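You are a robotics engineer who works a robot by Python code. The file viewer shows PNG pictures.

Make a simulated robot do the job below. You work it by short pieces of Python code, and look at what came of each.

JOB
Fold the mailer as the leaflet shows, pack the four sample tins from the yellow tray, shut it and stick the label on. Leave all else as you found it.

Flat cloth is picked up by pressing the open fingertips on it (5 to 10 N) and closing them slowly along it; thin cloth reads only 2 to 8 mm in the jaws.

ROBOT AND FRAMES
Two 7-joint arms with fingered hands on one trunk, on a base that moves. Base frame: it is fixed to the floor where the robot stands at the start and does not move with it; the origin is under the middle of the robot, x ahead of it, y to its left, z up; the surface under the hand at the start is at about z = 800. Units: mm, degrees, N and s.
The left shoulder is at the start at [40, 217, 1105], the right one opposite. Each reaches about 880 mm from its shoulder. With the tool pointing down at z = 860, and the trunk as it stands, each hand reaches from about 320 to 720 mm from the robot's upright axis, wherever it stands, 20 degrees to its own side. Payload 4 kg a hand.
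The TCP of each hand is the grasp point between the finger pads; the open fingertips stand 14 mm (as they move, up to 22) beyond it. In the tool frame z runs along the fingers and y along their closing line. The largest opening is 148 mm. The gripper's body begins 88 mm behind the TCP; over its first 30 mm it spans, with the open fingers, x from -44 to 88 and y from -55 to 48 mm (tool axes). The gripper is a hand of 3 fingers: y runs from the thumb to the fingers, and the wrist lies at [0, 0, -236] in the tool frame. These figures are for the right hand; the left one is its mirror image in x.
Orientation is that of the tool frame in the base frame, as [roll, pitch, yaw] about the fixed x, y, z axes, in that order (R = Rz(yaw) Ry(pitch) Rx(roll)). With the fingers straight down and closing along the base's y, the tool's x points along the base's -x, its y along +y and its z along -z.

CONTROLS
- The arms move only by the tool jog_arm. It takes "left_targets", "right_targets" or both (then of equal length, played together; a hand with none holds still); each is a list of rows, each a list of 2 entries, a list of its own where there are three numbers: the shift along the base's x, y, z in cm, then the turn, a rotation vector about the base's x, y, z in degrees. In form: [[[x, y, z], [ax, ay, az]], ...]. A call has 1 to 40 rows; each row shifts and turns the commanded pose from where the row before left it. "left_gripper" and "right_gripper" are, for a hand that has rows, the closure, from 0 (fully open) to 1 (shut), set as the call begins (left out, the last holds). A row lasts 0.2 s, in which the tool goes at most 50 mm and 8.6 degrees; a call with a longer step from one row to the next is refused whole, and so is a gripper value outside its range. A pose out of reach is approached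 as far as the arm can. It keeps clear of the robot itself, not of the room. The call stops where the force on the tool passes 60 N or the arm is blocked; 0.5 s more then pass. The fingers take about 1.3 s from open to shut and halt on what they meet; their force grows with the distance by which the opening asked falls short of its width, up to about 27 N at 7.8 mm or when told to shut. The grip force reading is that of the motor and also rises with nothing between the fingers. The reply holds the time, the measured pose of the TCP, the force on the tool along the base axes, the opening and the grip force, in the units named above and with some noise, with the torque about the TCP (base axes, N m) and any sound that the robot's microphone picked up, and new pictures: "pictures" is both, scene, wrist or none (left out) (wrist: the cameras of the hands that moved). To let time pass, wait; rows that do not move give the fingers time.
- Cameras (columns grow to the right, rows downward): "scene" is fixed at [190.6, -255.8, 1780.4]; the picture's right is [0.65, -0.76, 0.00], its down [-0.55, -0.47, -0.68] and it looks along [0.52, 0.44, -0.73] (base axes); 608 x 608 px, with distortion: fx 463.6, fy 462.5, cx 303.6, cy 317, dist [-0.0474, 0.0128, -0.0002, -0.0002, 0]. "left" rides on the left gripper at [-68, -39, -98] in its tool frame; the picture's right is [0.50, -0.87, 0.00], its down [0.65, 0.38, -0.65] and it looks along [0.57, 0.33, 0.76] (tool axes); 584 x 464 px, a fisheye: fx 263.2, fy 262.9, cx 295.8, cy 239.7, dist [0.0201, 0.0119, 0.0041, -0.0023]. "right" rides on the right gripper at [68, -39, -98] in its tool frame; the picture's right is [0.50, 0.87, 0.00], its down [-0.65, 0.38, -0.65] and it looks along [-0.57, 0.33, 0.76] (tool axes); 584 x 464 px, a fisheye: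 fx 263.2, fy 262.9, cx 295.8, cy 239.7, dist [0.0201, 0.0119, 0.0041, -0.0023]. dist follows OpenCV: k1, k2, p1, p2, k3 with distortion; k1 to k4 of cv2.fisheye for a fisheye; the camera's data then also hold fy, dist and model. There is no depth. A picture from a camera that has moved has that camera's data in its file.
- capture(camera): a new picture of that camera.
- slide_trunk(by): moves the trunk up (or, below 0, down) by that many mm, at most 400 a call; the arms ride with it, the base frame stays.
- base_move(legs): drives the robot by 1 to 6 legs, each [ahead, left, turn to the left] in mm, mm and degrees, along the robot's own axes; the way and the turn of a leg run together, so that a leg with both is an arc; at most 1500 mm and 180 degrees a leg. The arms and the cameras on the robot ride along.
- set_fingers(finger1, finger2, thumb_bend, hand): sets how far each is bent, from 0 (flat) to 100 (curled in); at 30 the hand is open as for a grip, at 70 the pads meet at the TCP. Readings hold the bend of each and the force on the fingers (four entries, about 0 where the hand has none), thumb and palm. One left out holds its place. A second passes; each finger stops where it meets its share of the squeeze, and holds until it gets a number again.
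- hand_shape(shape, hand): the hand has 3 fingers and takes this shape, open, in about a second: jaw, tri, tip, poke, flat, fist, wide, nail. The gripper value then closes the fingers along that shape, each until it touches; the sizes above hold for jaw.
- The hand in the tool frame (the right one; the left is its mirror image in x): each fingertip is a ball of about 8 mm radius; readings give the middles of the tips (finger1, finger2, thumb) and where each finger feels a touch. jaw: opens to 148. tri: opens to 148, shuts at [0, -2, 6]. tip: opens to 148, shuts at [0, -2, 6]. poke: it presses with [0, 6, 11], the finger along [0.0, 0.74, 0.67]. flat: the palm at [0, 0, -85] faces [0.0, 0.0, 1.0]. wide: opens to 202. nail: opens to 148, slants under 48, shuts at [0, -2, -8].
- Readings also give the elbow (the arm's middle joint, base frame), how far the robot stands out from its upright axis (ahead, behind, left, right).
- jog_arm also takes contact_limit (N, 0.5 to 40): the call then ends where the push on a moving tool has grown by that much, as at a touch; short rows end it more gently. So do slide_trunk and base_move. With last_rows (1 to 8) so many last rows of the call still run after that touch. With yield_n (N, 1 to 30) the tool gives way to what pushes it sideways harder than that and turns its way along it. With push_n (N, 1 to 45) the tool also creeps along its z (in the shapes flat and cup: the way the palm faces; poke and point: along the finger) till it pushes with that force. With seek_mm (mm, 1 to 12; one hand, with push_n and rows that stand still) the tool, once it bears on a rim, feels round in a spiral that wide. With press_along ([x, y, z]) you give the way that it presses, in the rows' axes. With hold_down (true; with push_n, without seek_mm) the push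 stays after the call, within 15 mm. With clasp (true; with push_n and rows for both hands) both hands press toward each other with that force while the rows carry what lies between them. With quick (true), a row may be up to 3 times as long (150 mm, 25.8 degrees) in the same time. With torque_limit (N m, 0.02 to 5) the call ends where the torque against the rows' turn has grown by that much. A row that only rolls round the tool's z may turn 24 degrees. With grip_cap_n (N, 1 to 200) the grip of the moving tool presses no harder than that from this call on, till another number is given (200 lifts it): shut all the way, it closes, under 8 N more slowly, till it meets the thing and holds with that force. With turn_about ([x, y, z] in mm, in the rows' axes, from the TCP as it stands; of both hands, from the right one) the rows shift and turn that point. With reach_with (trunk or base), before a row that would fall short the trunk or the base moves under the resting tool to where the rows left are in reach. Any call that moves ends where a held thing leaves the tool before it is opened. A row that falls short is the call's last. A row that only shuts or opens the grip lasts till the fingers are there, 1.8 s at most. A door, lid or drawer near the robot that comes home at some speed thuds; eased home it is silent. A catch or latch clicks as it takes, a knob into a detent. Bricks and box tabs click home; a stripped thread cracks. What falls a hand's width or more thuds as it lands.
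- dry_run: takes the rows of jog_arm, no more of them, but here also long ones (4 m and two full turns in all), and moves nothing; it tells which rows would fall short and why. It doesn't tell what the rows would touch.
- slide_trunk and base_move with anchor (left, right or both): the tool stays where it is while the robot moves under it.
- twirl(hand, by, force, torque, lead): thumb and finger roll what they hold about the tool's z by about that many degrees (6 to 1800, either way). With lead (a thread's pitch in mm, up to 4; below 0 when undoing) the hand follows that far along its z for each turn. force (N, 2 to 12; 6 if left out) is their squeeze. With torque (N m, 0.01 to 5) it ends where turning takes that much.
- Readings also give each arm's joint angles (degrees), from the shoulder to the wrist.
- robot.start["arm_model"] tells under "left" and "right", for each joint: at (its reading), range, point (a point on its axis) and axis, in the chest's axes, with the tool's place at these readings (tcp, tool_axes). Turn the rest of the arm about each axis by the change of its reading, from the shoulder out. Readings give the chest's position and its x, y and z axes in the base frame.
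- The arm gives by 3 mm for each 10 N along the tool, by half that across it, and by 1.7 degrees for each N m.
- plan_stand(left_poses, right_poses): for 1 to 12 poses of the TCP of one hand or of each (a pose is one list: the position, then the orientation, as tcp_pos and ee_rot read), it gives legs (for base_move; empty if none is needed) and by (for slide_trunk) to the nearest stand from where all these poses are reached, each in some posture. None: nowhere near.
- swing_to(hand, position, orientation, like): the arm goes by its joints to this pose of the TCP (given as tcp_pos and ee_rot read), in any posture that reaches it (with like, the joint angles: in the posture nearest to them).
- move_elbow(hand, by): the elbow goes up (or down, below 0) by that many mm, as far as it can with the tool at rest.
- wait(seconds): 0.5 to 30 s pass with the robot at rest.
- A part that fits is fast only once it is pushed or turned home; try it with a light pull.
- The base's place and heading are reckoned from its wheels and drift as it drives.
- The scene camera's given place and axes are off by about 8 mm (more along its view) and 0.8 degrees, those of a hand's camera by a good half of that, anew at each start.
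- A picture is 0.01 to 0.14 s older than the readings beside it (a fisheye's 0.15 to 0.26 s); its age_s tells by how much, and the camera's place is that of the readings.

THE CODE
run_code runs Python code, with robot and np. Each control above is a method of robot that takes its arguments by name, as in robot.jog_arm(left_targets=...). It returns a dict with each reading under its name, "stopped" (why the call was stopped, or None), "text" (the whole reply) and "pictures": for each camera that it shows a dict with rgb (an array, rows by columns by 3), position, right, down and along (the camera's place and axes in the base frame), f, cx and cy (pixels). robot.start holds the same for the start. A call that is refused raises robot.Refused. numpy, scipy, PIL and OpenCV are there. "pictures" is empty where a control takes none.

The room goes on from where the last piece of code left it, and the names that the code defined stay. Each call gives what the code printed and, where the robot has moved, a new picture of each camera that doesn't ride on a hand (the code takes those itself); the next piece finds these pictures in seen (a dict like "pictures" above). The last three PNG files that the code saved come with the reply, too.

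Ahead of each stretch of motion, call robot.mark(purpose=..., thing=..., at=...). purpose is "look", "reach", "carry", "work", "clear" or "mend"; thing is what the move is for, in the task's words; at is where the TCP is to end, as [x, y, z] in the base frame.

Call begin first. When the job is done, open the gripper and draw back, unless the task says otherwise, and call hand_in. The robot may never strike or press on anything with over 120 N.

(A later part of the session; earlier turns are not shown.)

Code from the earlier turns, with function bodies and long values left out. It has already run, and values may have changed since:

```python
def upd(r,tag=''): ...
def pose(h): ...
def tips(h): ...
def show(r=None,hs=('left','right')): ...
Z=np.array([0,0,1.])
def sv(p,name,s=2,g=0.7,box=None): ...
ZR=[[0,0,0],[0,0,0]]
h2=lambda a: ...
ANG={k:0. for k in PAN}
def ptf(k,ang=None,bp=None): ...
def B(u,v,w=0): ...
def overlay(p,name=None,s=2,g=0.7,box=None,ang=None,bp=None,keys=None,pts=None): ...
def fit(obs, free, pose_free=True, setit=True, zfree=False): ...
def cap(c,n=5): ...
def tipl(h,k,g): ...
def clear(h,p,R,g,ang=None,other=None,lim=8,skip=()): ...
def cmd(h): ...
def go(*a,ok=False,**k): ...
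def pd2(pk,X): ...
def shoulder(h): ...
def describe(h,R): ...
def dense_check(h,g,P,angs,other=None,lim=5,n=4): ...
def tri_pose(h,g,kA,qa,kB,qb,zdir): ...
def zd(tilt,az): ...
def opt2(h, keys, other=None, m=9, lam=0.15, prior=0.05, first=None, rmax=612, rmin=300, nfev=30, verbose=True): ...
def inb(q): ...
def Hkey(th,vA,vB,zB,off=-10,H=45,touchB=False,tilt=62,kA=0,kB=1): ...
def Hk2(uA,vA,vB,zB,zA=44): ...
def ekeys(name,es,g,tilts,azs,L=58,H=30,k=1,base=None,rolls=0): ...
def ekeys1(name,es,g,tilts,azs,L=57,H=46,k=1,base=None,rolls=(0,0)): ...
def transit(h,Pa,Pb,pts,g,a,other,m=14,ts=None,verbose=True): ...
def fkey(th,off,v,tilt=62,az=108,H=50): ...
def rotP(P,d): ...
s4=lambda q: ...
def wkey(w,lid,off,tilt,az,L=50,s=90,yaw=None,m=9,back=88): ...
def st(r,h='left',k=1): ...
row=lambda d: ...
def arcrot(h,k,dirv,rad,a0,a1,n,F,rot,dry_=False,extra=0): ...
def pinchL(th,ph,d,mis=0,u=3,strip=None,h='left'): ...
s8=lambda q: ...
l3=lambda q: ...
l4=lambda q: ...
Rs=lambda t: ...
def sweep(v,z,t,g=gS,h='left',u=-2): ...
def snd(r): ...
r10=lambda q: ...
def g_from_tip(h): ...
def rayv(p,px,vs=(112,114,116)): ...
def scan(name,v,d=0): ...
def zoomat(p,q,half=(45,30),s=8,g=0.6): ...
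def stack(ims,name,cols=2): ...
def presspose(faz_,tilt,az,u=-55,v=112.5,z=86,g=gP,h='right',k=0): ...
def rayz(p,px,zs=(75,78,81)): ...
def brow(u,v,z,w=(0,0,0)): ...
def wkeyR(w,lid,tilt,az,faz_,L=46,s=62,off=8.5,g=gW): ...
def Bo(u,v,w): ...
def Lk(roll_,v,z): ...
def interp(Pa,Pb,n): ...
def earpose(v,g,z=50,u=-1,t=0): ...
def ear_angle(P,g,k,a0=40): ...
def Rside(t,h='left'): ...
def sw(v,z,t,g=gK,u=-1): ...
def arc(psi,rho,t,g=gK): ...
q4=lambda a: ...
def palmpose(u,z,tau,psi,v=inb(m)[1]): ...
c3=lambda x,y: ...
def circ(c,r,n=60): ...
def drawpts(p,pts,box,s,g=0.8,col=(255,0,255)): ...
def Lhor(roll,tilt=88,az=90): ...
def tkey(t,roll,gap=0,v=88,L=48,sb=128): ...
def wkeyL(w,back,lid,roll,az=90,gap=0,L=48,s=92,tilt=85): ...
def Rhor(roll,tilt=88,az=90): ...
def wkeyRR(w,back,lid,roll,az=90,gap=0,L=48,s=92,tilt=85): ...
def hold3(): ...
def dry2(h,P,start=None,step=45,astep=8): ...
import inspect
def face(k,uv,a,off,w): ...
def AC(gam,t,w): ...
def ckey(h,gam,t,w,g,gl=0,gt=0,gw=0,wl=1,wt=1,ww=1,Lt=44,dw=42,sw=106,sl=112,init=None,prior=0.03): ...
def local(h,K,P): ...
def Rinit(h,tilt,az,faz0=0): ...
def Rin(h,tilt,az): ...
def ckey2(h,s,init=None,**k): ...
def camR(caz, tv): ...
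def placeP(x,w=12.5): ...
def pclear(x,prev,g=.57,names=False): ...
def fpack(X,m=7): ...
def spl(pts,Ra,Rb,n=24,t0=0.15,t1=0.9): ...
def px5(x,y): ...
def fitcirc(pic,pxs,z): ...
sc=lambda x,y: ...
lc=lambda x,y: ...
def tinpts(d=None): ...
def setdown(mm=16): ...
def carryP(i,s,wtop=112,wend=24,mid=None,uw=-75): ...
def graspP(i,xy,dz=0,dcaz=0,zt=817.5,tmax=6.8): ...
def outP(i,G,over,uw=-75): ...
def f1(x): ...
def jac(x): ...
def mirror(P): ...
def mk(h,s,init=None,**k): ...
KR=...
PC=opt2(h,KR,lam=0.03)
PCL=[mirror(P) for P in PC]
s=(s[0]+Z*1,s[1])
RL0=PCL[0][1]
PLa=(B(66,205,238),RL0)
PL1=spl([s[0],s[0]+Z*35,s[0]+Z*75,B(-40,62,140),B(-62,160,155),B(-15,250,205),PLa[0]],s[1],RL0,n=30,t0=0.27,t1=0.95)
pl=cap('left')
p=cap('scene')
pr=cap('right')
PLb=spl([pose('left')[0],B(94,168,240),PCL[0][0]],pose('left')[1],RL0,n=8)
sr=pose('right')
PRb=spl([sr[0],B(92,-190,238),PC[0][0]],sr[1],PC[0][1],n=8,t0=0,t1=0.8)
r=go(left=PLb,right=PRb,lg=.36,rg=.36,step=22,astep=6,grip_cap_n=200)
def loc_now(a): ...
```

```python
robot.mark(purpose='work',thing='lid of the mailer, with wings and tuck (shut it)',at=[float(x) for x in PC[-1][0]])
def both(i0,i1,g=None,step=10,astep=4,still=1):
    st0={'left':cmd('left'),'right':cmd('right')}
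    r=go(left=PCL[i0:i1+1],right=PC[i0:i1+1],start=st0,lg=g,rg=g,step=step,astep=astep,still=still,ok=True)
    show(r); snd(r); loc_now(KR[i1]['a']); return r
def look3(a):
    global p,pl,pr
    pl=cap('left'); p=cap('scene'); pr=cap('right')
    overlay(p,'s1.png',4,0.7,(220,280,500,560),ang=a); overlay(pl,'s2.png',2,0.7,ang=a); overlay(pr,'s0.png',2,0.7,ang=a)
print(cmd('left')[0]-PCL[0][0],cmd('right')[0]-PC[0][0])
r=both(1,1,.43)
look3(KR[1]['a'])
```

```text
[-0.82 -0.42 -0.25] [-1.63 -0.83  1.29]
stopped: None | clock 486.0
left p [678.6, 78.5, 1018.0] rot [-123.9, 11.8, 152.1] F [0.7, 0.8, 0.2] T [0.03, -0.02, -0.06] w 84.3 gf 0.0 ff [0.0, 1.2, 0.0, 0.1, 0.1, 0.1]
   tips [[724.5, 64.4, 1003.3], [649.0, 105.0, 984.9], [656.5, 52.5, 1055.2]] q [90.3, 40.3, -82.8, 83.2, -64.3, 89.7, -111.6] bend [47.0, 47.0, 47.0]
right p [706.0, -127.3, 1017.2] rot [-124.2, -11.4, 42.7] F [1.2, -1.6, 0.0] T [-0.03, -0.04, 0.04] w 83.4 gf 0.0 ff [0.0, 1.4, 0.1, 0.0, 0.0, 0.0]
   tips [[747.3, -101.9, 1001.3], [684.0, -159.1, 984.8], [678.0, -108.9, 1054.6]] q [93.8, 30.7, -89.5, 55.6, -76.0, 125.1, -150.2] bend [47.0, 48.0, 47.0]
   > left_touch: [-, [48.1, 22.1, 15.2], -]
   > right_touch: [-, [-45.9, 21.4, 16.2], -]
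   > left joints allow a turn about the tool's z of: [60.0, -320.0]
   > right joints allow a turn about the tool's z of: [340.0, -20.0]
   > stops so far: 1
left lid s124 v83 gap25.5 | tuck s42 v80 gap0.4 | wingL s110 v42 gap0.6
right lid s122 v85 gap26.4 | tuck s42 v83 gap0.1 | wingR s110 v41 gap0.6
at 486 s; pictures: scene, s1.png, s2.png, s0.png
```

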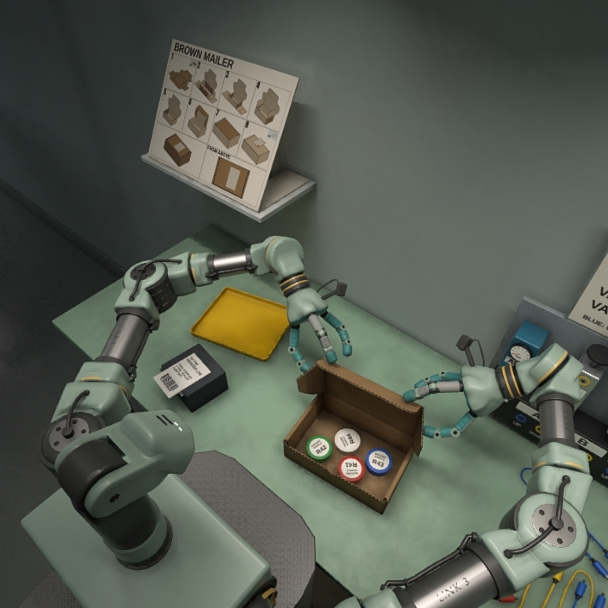

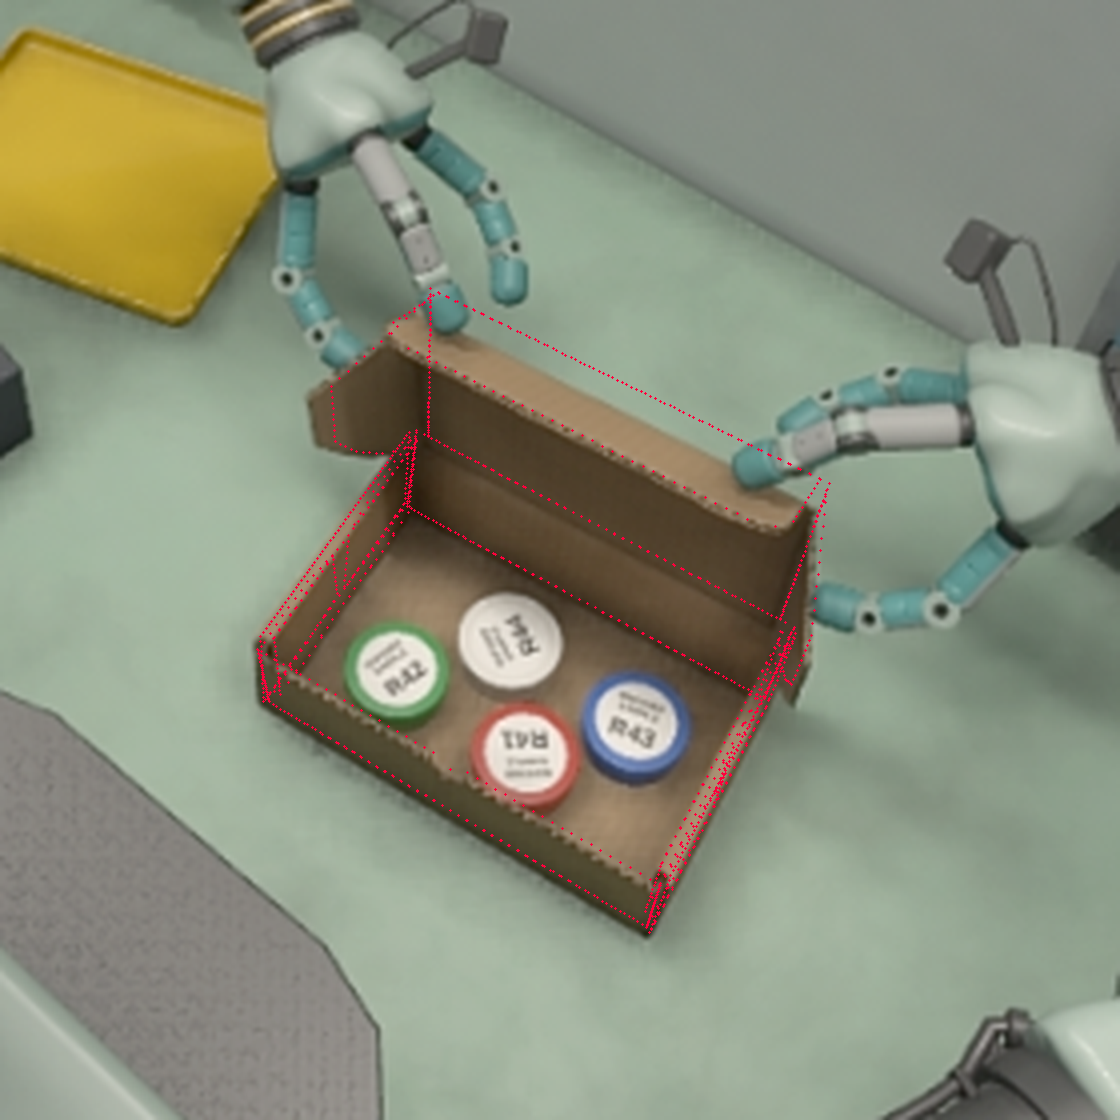

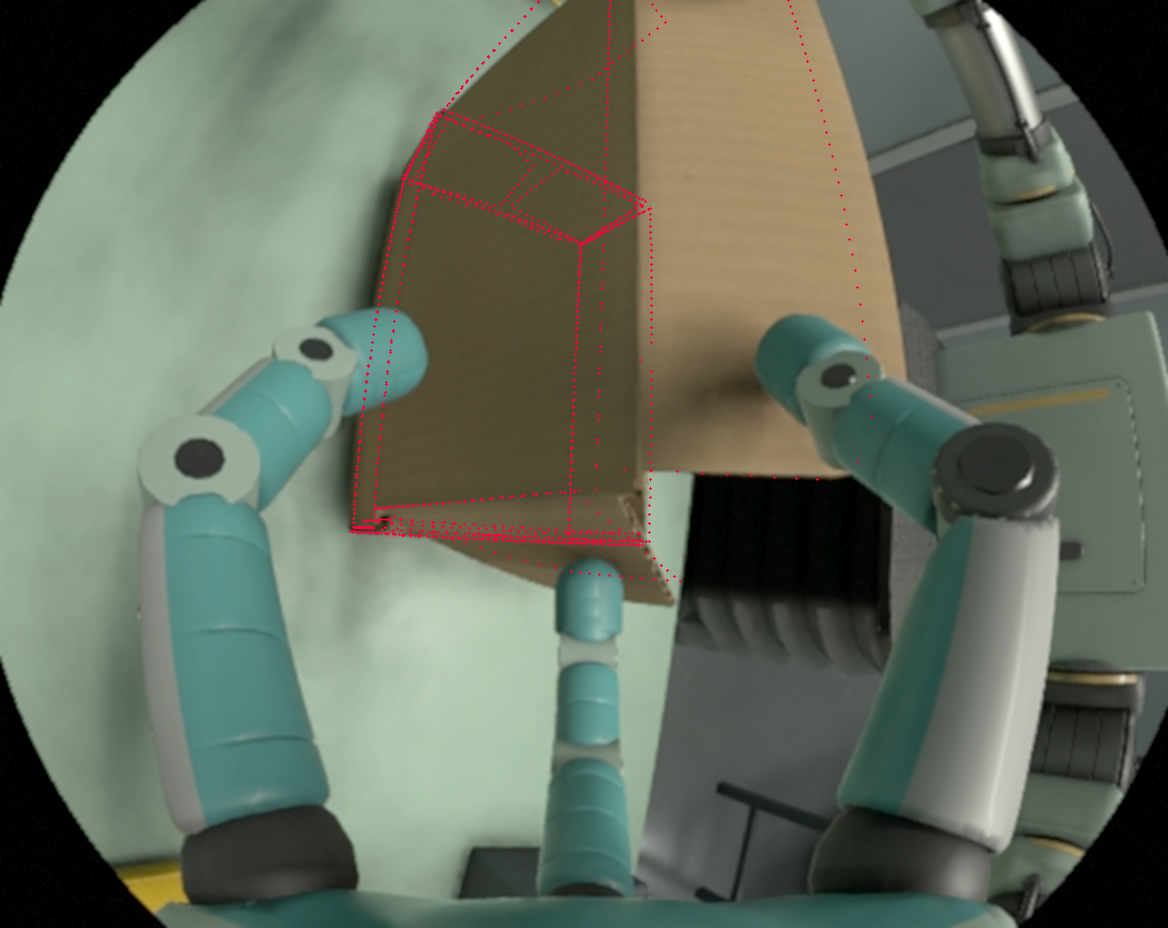

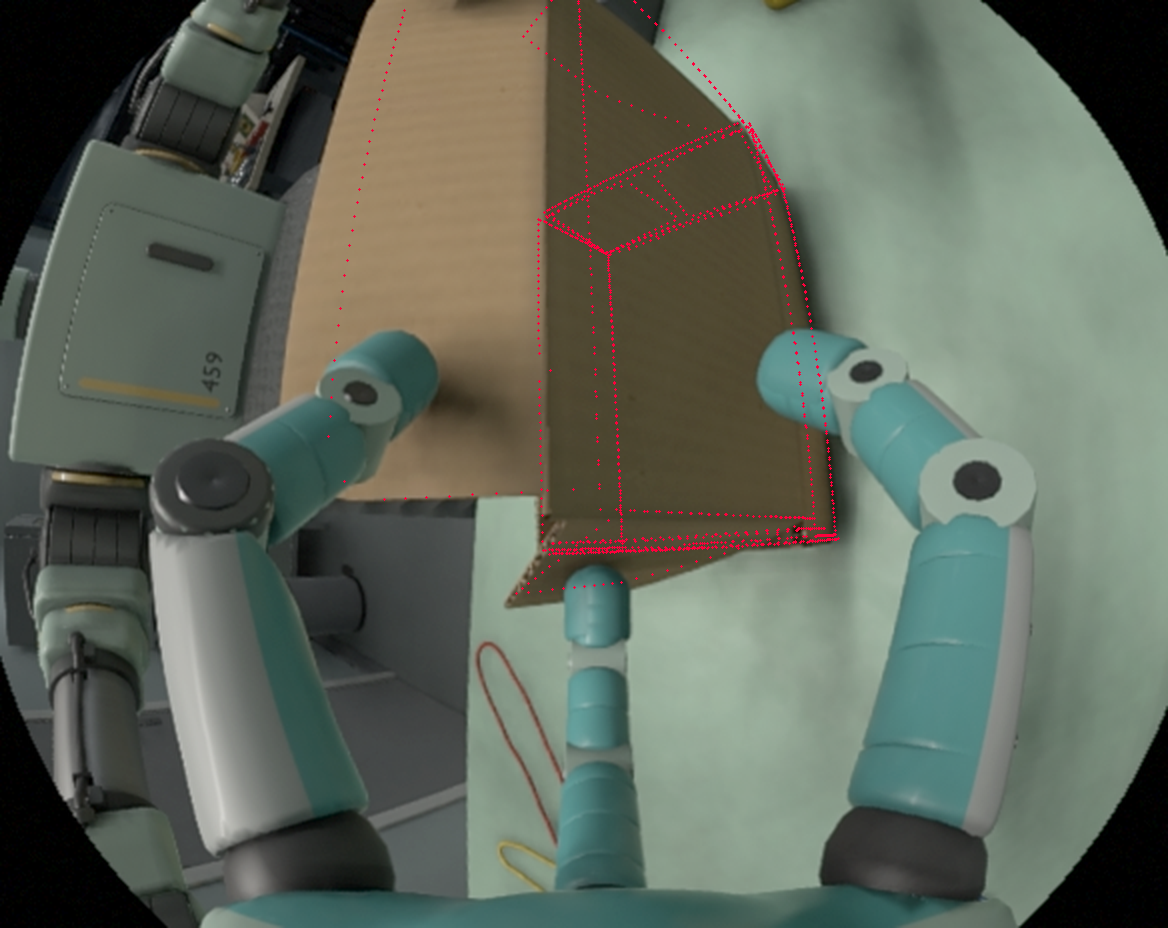

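```python
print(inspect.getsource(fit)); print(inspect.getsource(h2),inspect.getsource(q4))
sv(p,'s1.png',6,0.7,(270,340,450,520))
```

```text
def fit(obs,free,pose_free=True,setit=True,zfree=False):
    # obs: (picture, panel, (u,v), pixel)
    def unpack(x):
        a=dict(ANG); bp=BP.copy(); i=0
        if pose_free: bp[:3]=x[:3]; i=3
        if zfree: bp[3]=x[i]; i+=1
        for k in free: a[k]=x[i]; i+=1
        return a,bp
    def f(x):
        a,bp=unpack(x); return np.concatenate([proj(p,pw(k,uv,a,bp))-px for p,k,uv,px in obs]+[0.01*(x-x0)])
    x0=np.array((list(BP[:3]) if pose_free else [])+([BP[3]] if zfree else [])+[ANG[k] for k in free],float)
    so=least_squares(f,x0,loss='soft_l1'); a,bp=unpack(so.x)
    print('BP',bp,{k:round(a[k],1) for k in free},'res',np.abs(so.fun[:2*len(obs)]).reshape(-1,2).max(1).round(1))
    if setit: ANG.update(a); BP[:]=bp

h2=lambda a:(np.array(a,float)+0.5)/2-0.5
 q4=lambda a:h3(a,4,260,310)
at 486 s; pictures: s1.png
```

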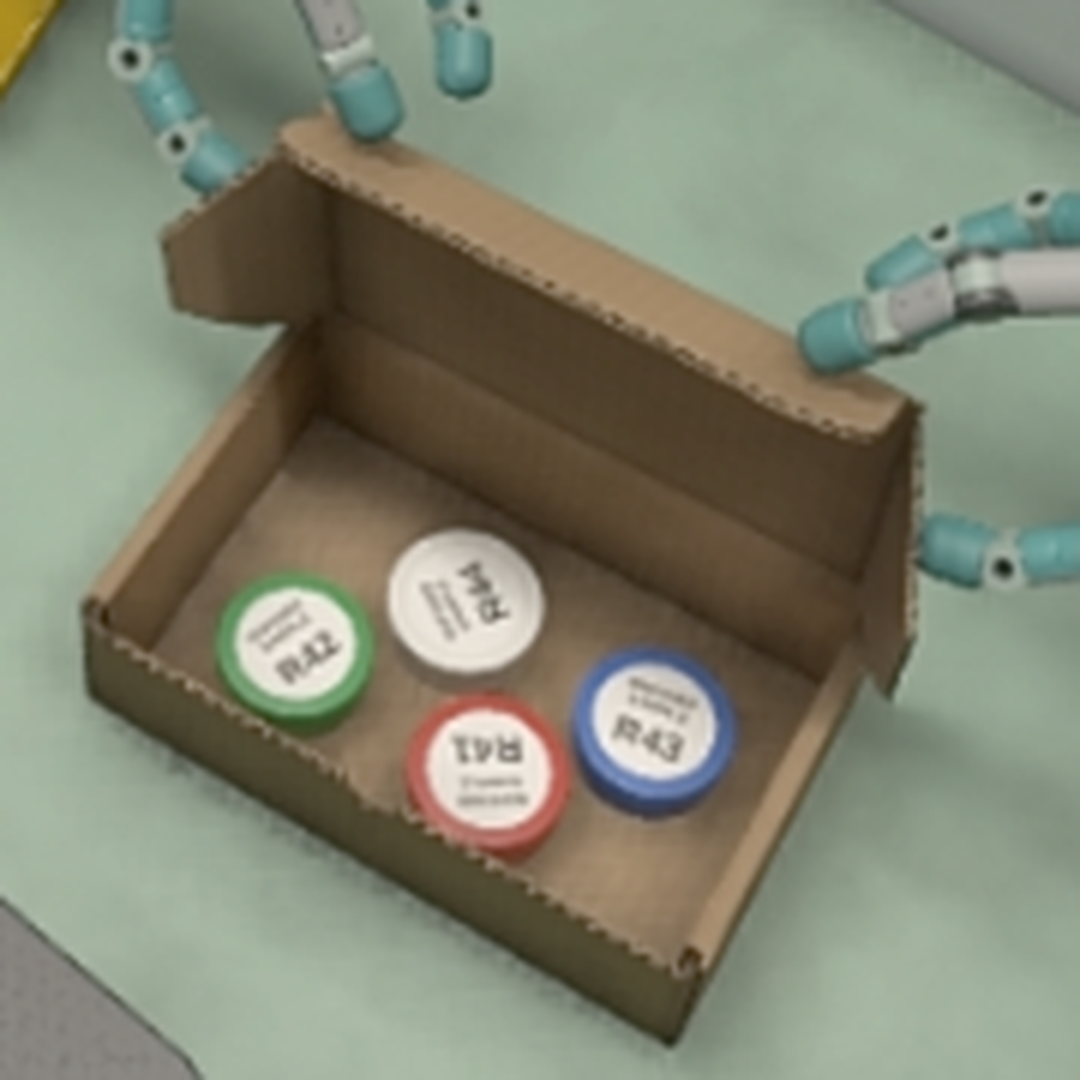

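```python
s6=lambda x,y:np.array([270+(x+.5)/6-.5,340+(y+.5)/6-.5])
obs=[(p,'base',(-76.5,121),s6(90,695)),(p,'base',(-76.5,-121),s6(673,1043)),
     (p,'front',(-151,117.5),s6(88,617)),(p,'front',(-151,-117.5),s6(693,972)),
     (p,'lid',(151,109.5),s6(338,313)),(p,'lid',(151,-109.5),s6(858,583)),
     (p,'wingL',(272,175),s6(164,238)),(p,'wingL',(216,175),s6(174,308)),(p,'wingR',(272,-175),s6(912,637)),(p,'wingR',(216,-175),s6(891,697)),
     (p,'lid',(300,-109.5),s6(917,400)),
     (pl,'lid',(300,109.5,-1.5),h2((640,490))),(pl,'wingL',(272,175),h2((674,603))),(pl,'tuck',(352,105),h2((850,478))),
     (pr,'lid',(300,-109.5,-1.5),h2((545,515))),(pr,'wingR',(272,-175),h2((508,606))),(pr,'tuck',(352,-105),h2((345,499)))]
fit(obs,['back','lid','tuck','wingL','wingR'])
print('gamma',180-ANG['back']-ANG['lid']); loc_now(ANG)
overlay(p,'s1.png',4,0.7,(220,280,500,560)); overlay(pl,'s2.png',2,0.7); overlay(pr,'s0.png',2,0.7)
```

```text
BP [627.56 -32.25   6.82 802.  ] {'back': np.float64(85.9), 'lid': np.float64(13.9), 'tuck': np.float64(44.4), 'wingL': np.float64(61.8), 'wingR': np.float64(64.8)} res [0.9 0.2 0.7 1.6 2.7 1.9 0.6 0.9 0.9 0.4 1.6 0.9 2.7 2.1 2.1 0.4 2. ]
gamma 80.25371650849569
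left lid s120 v84 gap38.3 | tuck s32 v81 gap5.7 | wingL s113 v33 gap0.3
right lid s117 v83 gap40.8 | tuck s30 v82 gap6.5 | wingR s113 v29 gap2.4
at 486 s; pictures: s1.png, s2.png, s0.png
```

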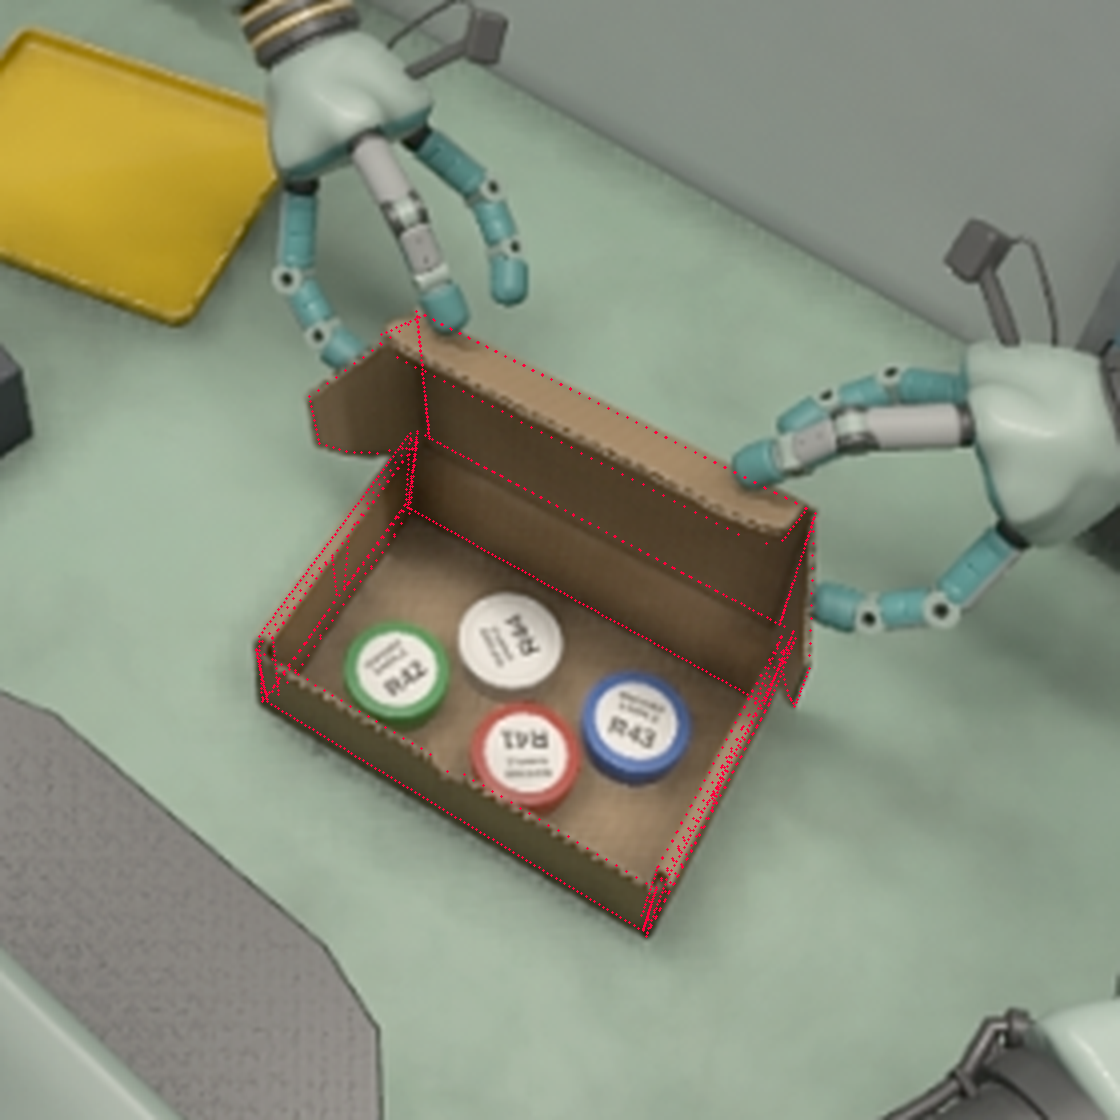

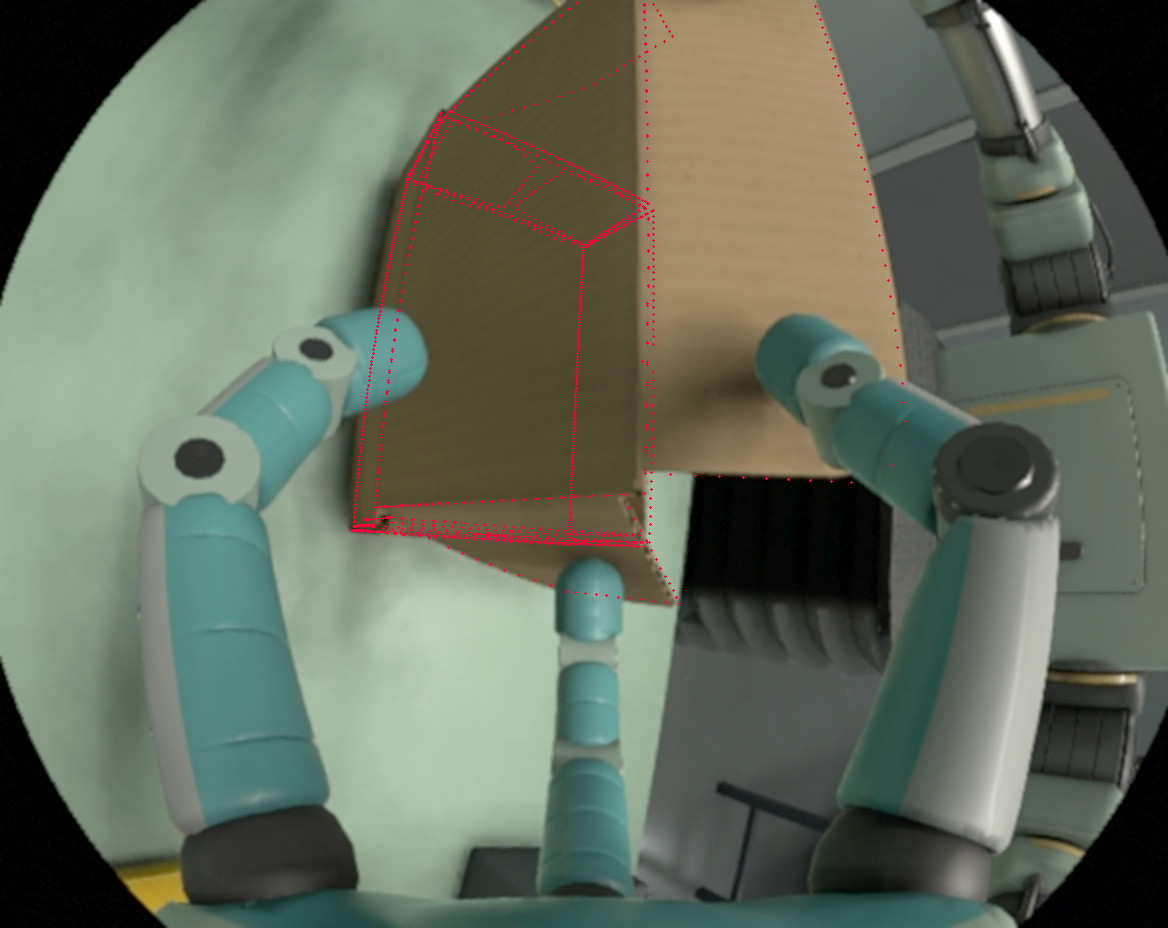

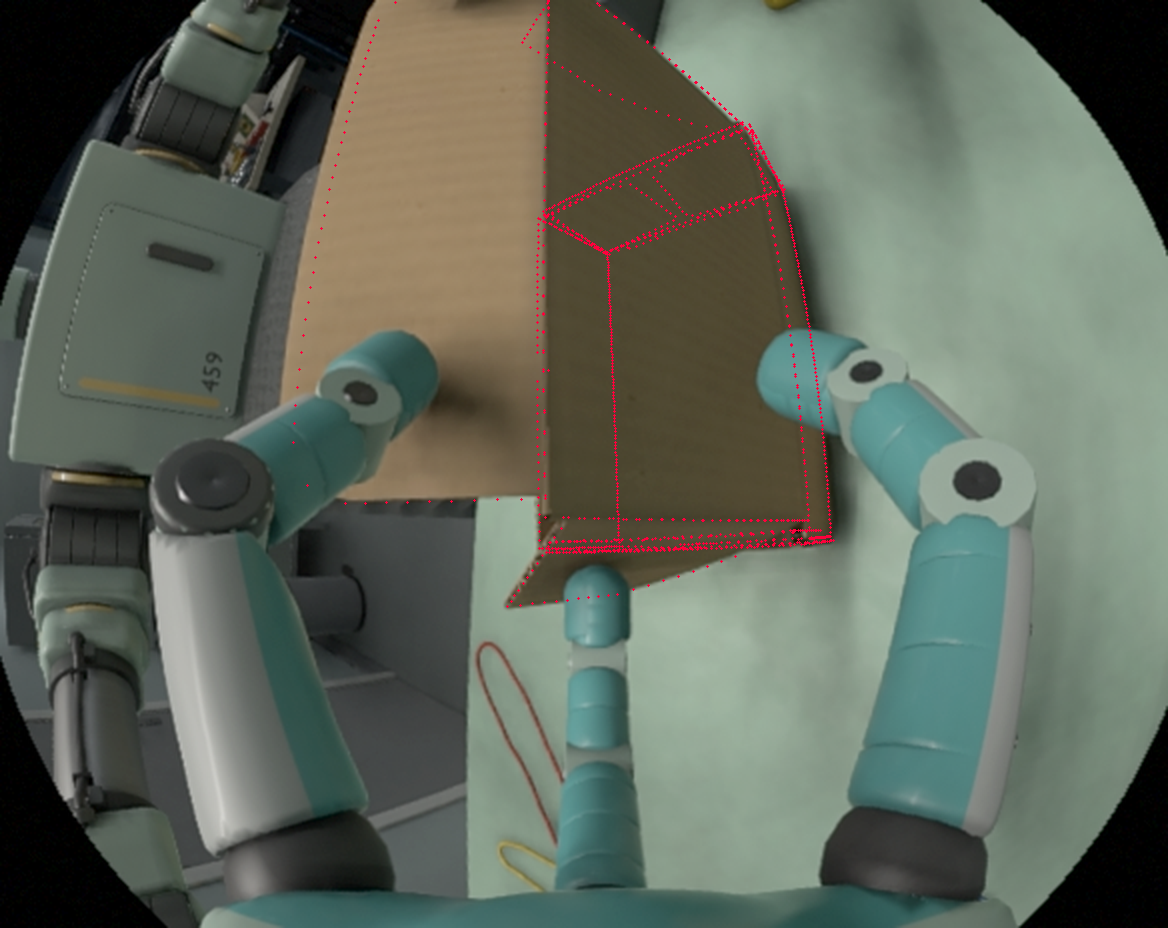

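```python
h='right'; Rn=pose('right')[1]
def replan(specs,first):
    KR=[mk('right',s,Rin('right',*i) if i else None,**k) for s,i,k in specs]
    PC=opt2('right',KR,lam=0.04,first=first,verbose=False)
    PCL=[mirror(P) for P in PC]
    for K,P,Q in zip(KR,PC,PCL):
        print('gam %.0f t %.0f w %.0f g %.2f'%(180-K['a']['back']-K['a']['lid'],K['a']['tuck'],K['a']['wingR'],K['g']),describe('right',P[1]),local('right',K,P),[inb(P[0]+P[1]@tipl('right',k,K['g'])).round().astype(int).tolist() for k in range(3)],
              'reach',round(np.linalg.norm(P[0]-236*P[1][:,2]-shoulder('right'))),round(np.linalg.norm(Q[0]-236*Q[1][:,2]-shoulder('left'))),[c for c in clear('left',*Q,K['g'],K['a'],('right',)+P+(K['g'],),4) if not c.split('/')[1].startswith(('f0T','f1T','f2T')) or c.startswith(('strip','in','out','front'))])
    return KR,PC,PCL
W=dict(dw=33,sw=112)
specs=[((81,44,80,.43,0,5,0),(55,300),dict(wl=.02,prior=.06,Lt=40,dw=31,sw=113)),
       ((81,45,98,.43,0,1,0),(55,300),dict(wl=.02,prior=.06,Lt=46,dw=31,sw=113)),
       ((73,62,97,.48,0,0,0),(50,300),dict(wl=.02,prior=.05,Lt=46,**W)),
       ((62,80,96,.53,3,0,0),(42,295),dict(wl=.05,prior=.04,Lt=46,**W)),
       ((50,94,95,.56,1,0,0),None,dict(wl=.4,Lt=46,sl=104,**W)),
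       ((40,101,95,.56,0,0,0),None,dict(Lt=46,sl=104,**W)),
       ((31,104,95,.56,0,0,0),None,dict(Lt=46,sl=104,**W))]
KR,PC,PCL=replan(specs,Rn)
print([inb(np.array(t)).round().tolist() for t in tips('right')],[inb(np.array(t)).round().tolist() for t in tips('left')])
print(dry2('left',PCL)); print(dry2('right',PC))
```

```text
gam 81 t 44 w 80 g 0.43 tilt 60 az 307 lid s122 v73 gap31.4 | tuck s39 v76 gap4.9 | wingR s116 v31 gap-0.0 [[102, -73, 202], [34, -124, 186], [35, -76, 258]] reach 606 539 []
gam 81 t 45 w 98 g 0.43 tilt 60 az 307 lid s126 v62 gap26.4 | tuck s45 v67 gap0.9 | wingR s116 v31 gap-0.0 [[97, -62, 205], [31, -115, 184], [27, -67, 257]] reach 598 534 []
gam 73 t 62 w 97 g 0.48 tilt 50 az 307 lid s123 v59 gap13.2 | tuck s45 v66 gap-0.1 | wingR s114 v34 gap0.0 [[67, -59, 200], [14, -115, 174], [-5, -66, 236]] reach 558 499 []
gam 62 t 80 w 96 g 0.53 tilt 36 az 299 lid s118 v59 gap3.7 | tuck s45 v64 gap-0.0 | wingR s113 v34 gap0.0 [[37, -59, 186], [-3, -115, 159], [-35, -64, 202]] reach 490 441 []
gam 50 t 94 w 95 g 0.56 tilt 27 az 271 lid s113 v61 gap0.7 | tuck s45 v62 gap-0.0 | wingR s112 v33 gap0.0 [[16, -61, 168], [-17, -116, 139], [-54, -62, 165]] reach 406 368 []
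gam 40 t 101 w 95 g 0.56 tilt 26 az 246 lid s108 v61 gap-0.0 | tuck s46 v58 gap-0.0 | wingR s112 v33 gap0.0 [[5, -61, 152], [-26, -116, 121], [-64, -58, 136]] reach 347 321 []
gam 31 t 104 w 95 g 0.56 tilt 30 az 229 lid s105 v61 gap-0.0 | tuck s46 v57 gap-0.0 | wingR s112 v33 gap0.0 [[-4, -61, 138], [-32, -116, 104], [-69, -57, 111]] reach 302 284 []
[[111.0, -83.0, 199.0], [41.0, -133.0, 183.0], [41.0, -82.0, 253.0]] [[108.0, 84.0, 201.0], [38.0, 134.0, 183.0], [39.0, 81.0, 253.0]]
every row is in reach
every row is in reach
at 486 s; pictures: scene
```

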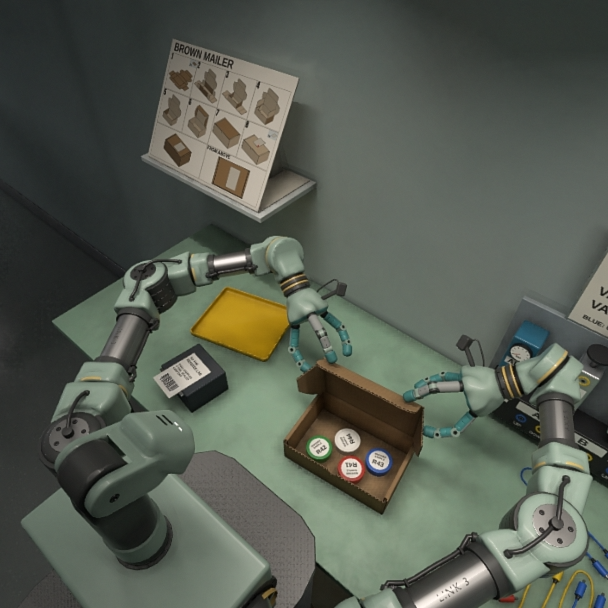

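```python
specs[0]=((82,44,80,.43,0,5,0),)+specs[0][1:]; specs[1]=((82,45,98,.43,0,2,0),)+specs[1][1:]
KR,PC,PCL=replan(specs,Rn)
r=both(0,1,None,step=7,astep=3)
look3(KR[1]['a'])
```

```text
gam 82 t 44 w 80 g 0.43 tilt 60 az 307 lid s122 v73 gap31.6 | tuck s39 v76 gap4.9 | wingR s116 v31 gap-0.0 [[105, -73, 202], [36, -124, 186], [38, -76, 258]] reach 609 542 []
gam 82 t 45 w 98 g 0.43 tilt 61 az 307 lid s126 v63 gap27.0 | tuck s45 v68 gap1.9 | wingR s116 v31 gap-0.0 [[99, -63, 206], [33, -115, 186], [31, -68, 259]] reach 602 537 []
gam 73 t 62 w 97 g 0.48 tilt 50 az 307 lid s123 v59 gap13.2 | tuck s45 v66 gap-0.1 | wingR s114 v34 gap0.0 [[67, -59, 200], [14, -115, 174], [-5, -66, 236]] reach 558 500 []
gam 62 t 80 w 96 g 0.53 tilt 36 az 299 lid s118 v59 gap3.7 | tuck s45 v64 gap-0.0 | wingR s113 v34 gap0.0 [[37, -59, 186], [-3, -115, 159], [-35, -64, 202]] reach 490 441 []
gam 50 t 94 w 95 g 0.56 tilt 27 az 271 lid s113 v61 gap0.7 | tuck s45 v62 gap-0.0 | wingR s112 v33 gap0.0 [[16, -61, 168], [-17, -116, 139], [-54, -62, 165]] reach 406 368 []
gam 40 t 101 w 95 g 0.56 tilt 26 az 246 lid s108 v61 gap-0.0 | tuck s46 v58 gap-0.0 | wingR s112 v33 gap0.0 [[5, -61, 152], [-26, -116, 121], [-64, -58, 136]] reach 347 321 []
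gam 31 t 104 w 95 g 0.56 tilt 30 az 229 lid s105 v61 gap-0.0 | tuck s46 v57 gap-0.0 | wingR s112 v33 gap0.0 [[-4, -61, 138], [-32, -116, 104], [-69, -57, 111]] reach 302 284 []
stopped: None | clock 488.0
left p [674.4, 59.7, 1022.3] rot [-120.3, 13.0, 148.8] F [0.1, 3.3, 0.2] T [0.09, 0.03, -0.09] w 84.5 gf 0.0 ff [0.1, 2.9, 0.0, 0.0, 0.0, 0.0]
   tips [[719.0, 41.5, 1008.1], [646.3, 86.1, 987.9], [651.1, 37.8, 1061.3]] q [88.6, 37.3, -81.5, 80.6, -62.5, 92.1, -116.3] bend [47.0, 47.0, 47.0]
right p [695.8, -110.4, 1022.3] rot [-120.2, -13.2, 45.1] F [1.7, -4.2, -0.9] T [-0.11, -0.03, 0.13] w 84.6 gf 0.1 ff [0.0, 3.4, 0.0, 0.0, 0.0, 0.1]
   tips [[735.2, -81.6, 1007.4], [675.1, -142.5, 988.5], [667.9, -96.3, 1061.5]] q [92.3, 29.6, -88.4, 55.9, -74.1, 126.7, -152.8] bend [47.0, 47.0, 47.0]
   > left_touch: [-, [41.4, 24.1, 10.3], -]
   > right_touch: [-, [-40.6, 23.4, 10.3], -]
   > left joints allow a turn about the tool's z of: [60.0, -320.0]
   > right joints allow a turn about the tool's z of: [350.0, -20.0]
   > stops so far: 1
left lid s127 v62 gap27.2 | tuck s45 v67 gap2.4 | wingL s116 v31 gap0.8
right lid s126 v62 gap28.5 | tuck s44 v68 gap3.1 | wingR s117 v30 gap0.3
at 488 s; pictures: scene, s1.png, s2.png, s0.png
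```

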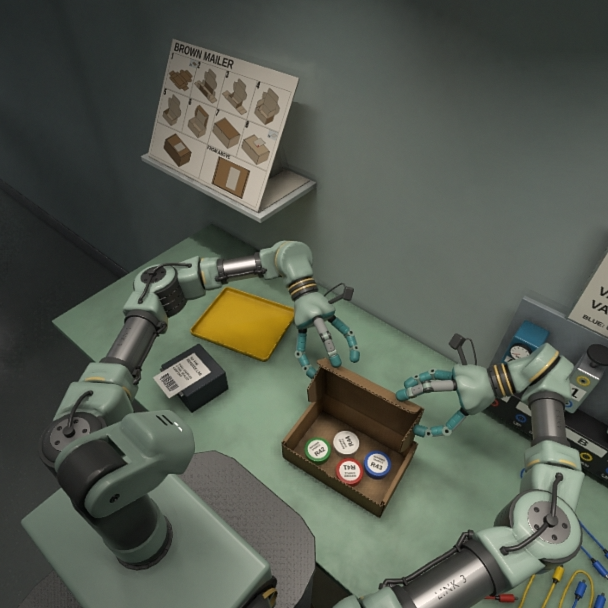

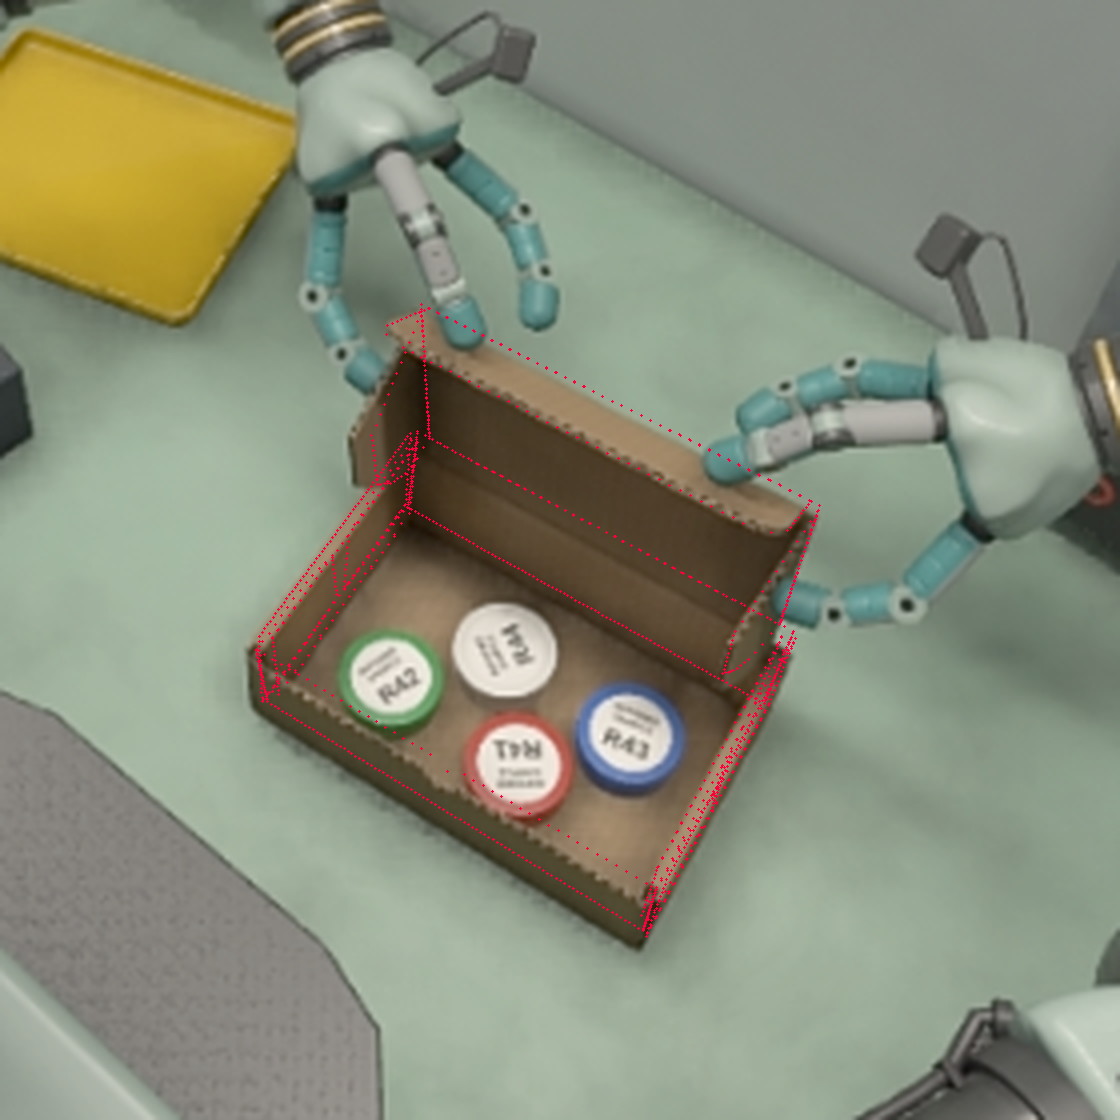

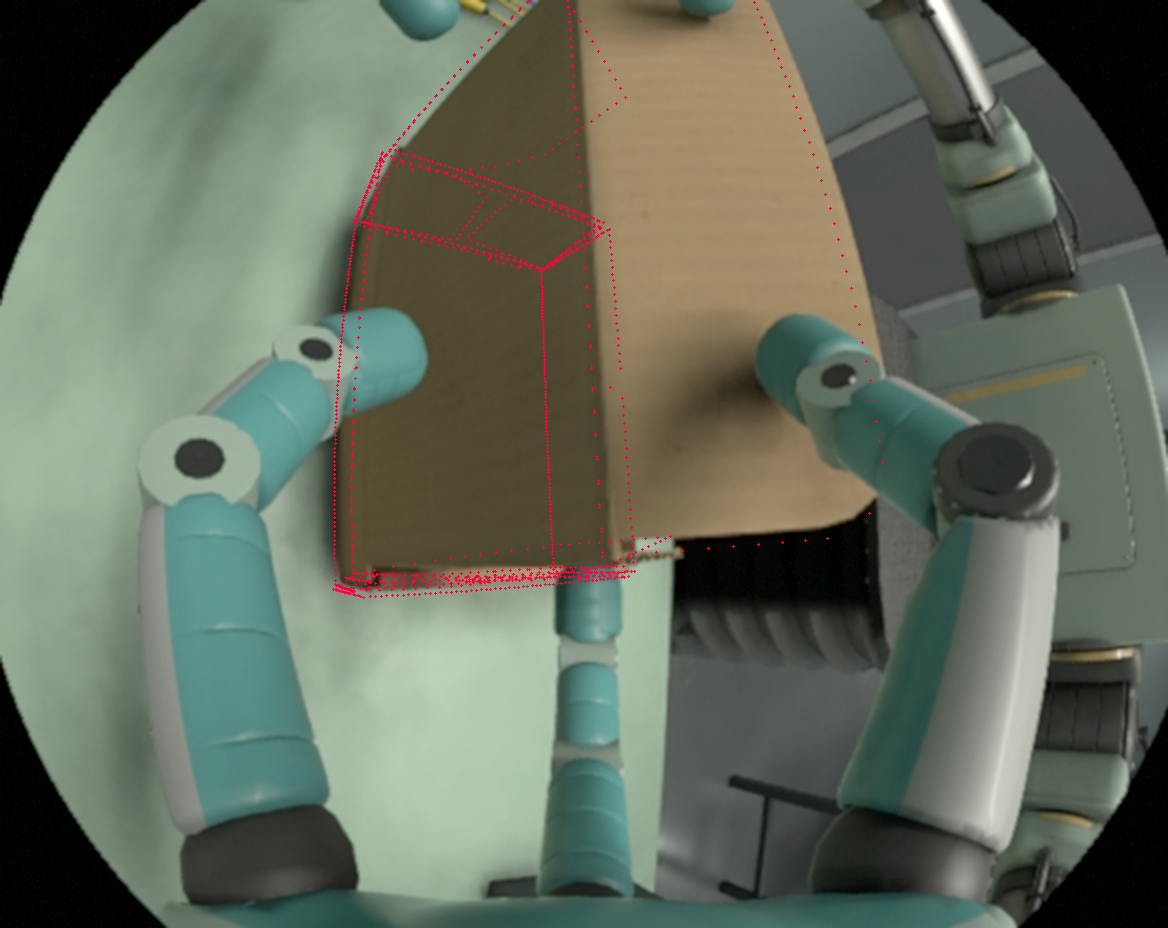

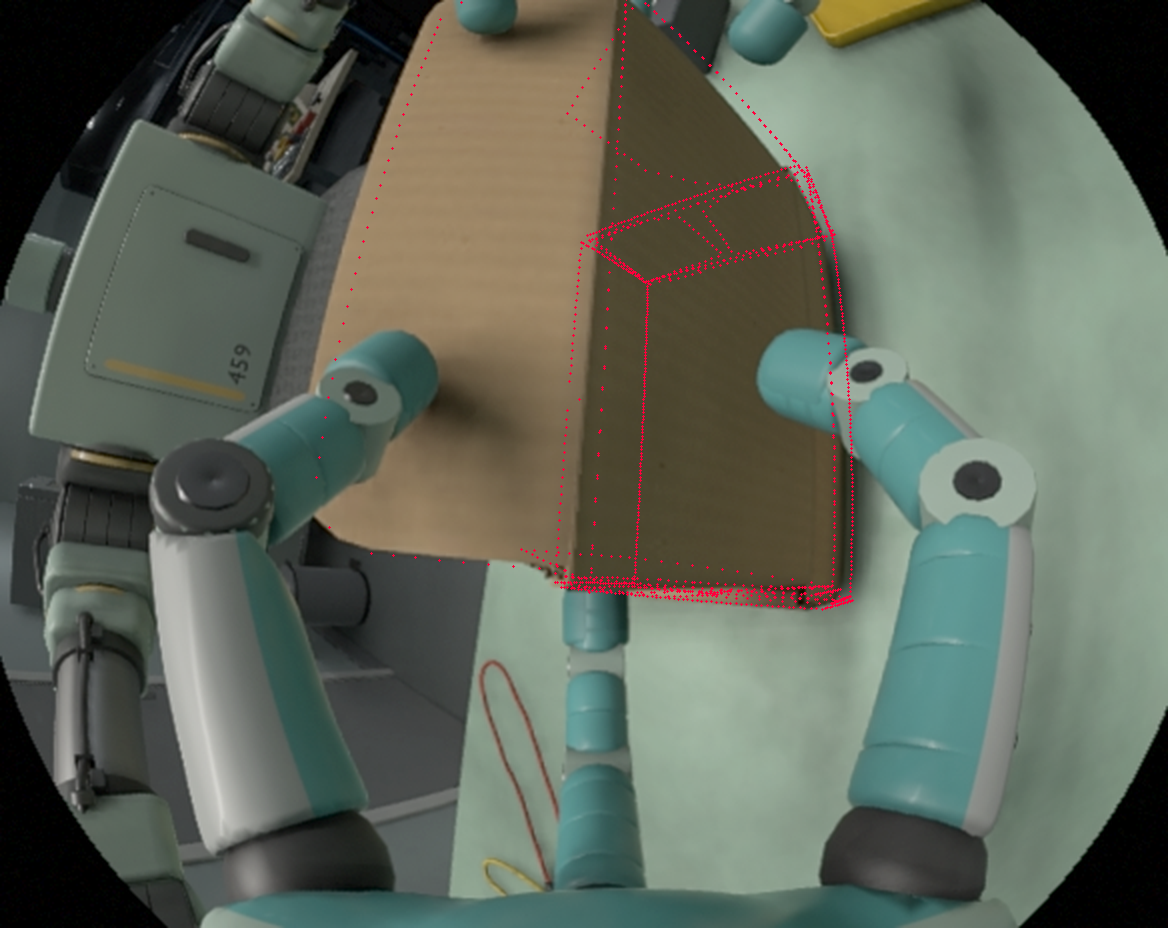

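```python
sv(p,'s1.png',6,0.7,(270,345,450,525))
```

```text
at 488 s; pictures: s1.png
```

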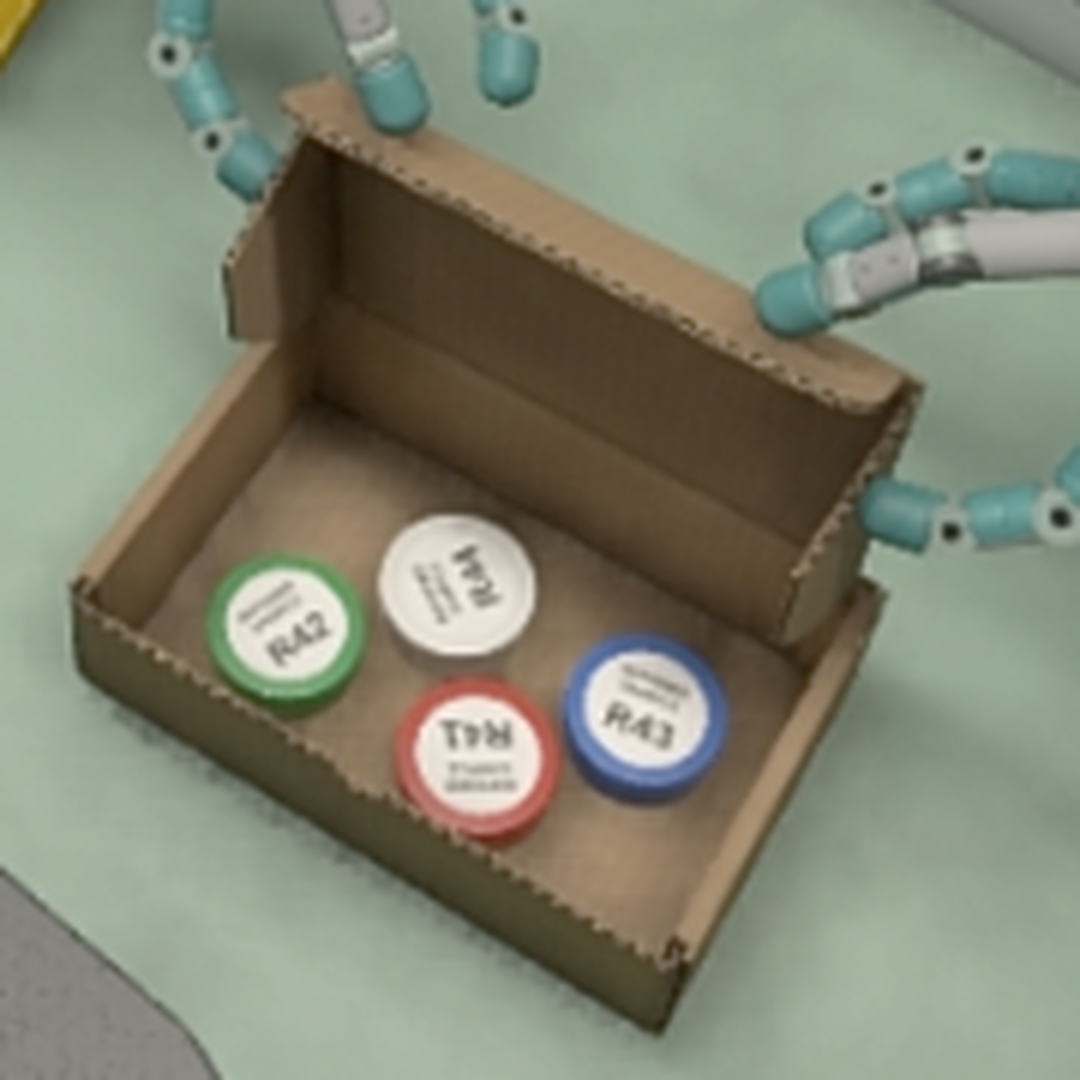

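```python
s6=lambda x,y:np.array([270+(x+.5)/6-.5,345+(y+.5)/6-.5])
obs=[(p,'base',(-76.5,121),s6(77,672)),(p,'base',(-76.5,-121),s6(657,1035)),
     (p,'front',(-151,117.5),s6(76,596)),(p,'front',(-151,-117.5),s6(680,963)),
     (p,'lid',(151,109.5),s6(330,295)),(p,'outR',(77,-197),s6(886,597)),
     (p,'wingL',(272,175),s6(226,267)),(p,'wingL',(216,175),s6(233,336)),(p,'wingR',(272,-175),s6(796,578)),(p,'wingR',(216,-175),s6(778,640)),
     (p,'lid',(300,-109.5),s6(920,385)),
     (pl,'lid',(300,109.5,-1.5),h2((617,562))),(pl,'wingL',(272,175),h2((681,552))),(pl,'tuck',(352,105),h2((830,525))),
     (pr,'lid',(300,-109.5,-1.5),h2((572,586))),(pr,'tuck',(352,-105),h2((352,546))),(pl,'base',(77,121),h2((340,577))),(pr,'base',(77,-121),h2((843,600)))]
ANG.update(wingL=90,wingR=100)
fit(obs,['back','lid','tuck','wingL','wingR'])
print('gamma',180-ANG['back']-ANG['lid']); loc_now(ANG)
overlay(p,'s1.png',4,0.7,(220,280,500,560)); overlay(pl,'s2.png',2,0.7); overlay(pr,'s0.png',2,0.7)
```

```text
BP [621.6  -33.74   6.33 802.  ] {'back': np.float64(85.7), 'lid': np.float64(12.3), 'tuck': np.float64(43.9), 'wingL': np.float64(91.8), 'wingR': np.float64(97.4)} res [1.2 1.  0.3 1.  2.9 2.2 1.1 1.6 0.3 0.2 0.7 3.6 0.7 4.  4.7 4.2 5.3 2. ]
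gamma 81.9395335514493
left lid s126 v64 gap32.6 | tuck s41 v68 gap5.0 | wingL s116 v27 gap-1.7
right lid s125 v60 gap35.0 | tuck s39 v67 gap6.4 | wingR s116 v23 gap-2.0
at 488 s; pictures: s1.png, s2.png, s0.png
```

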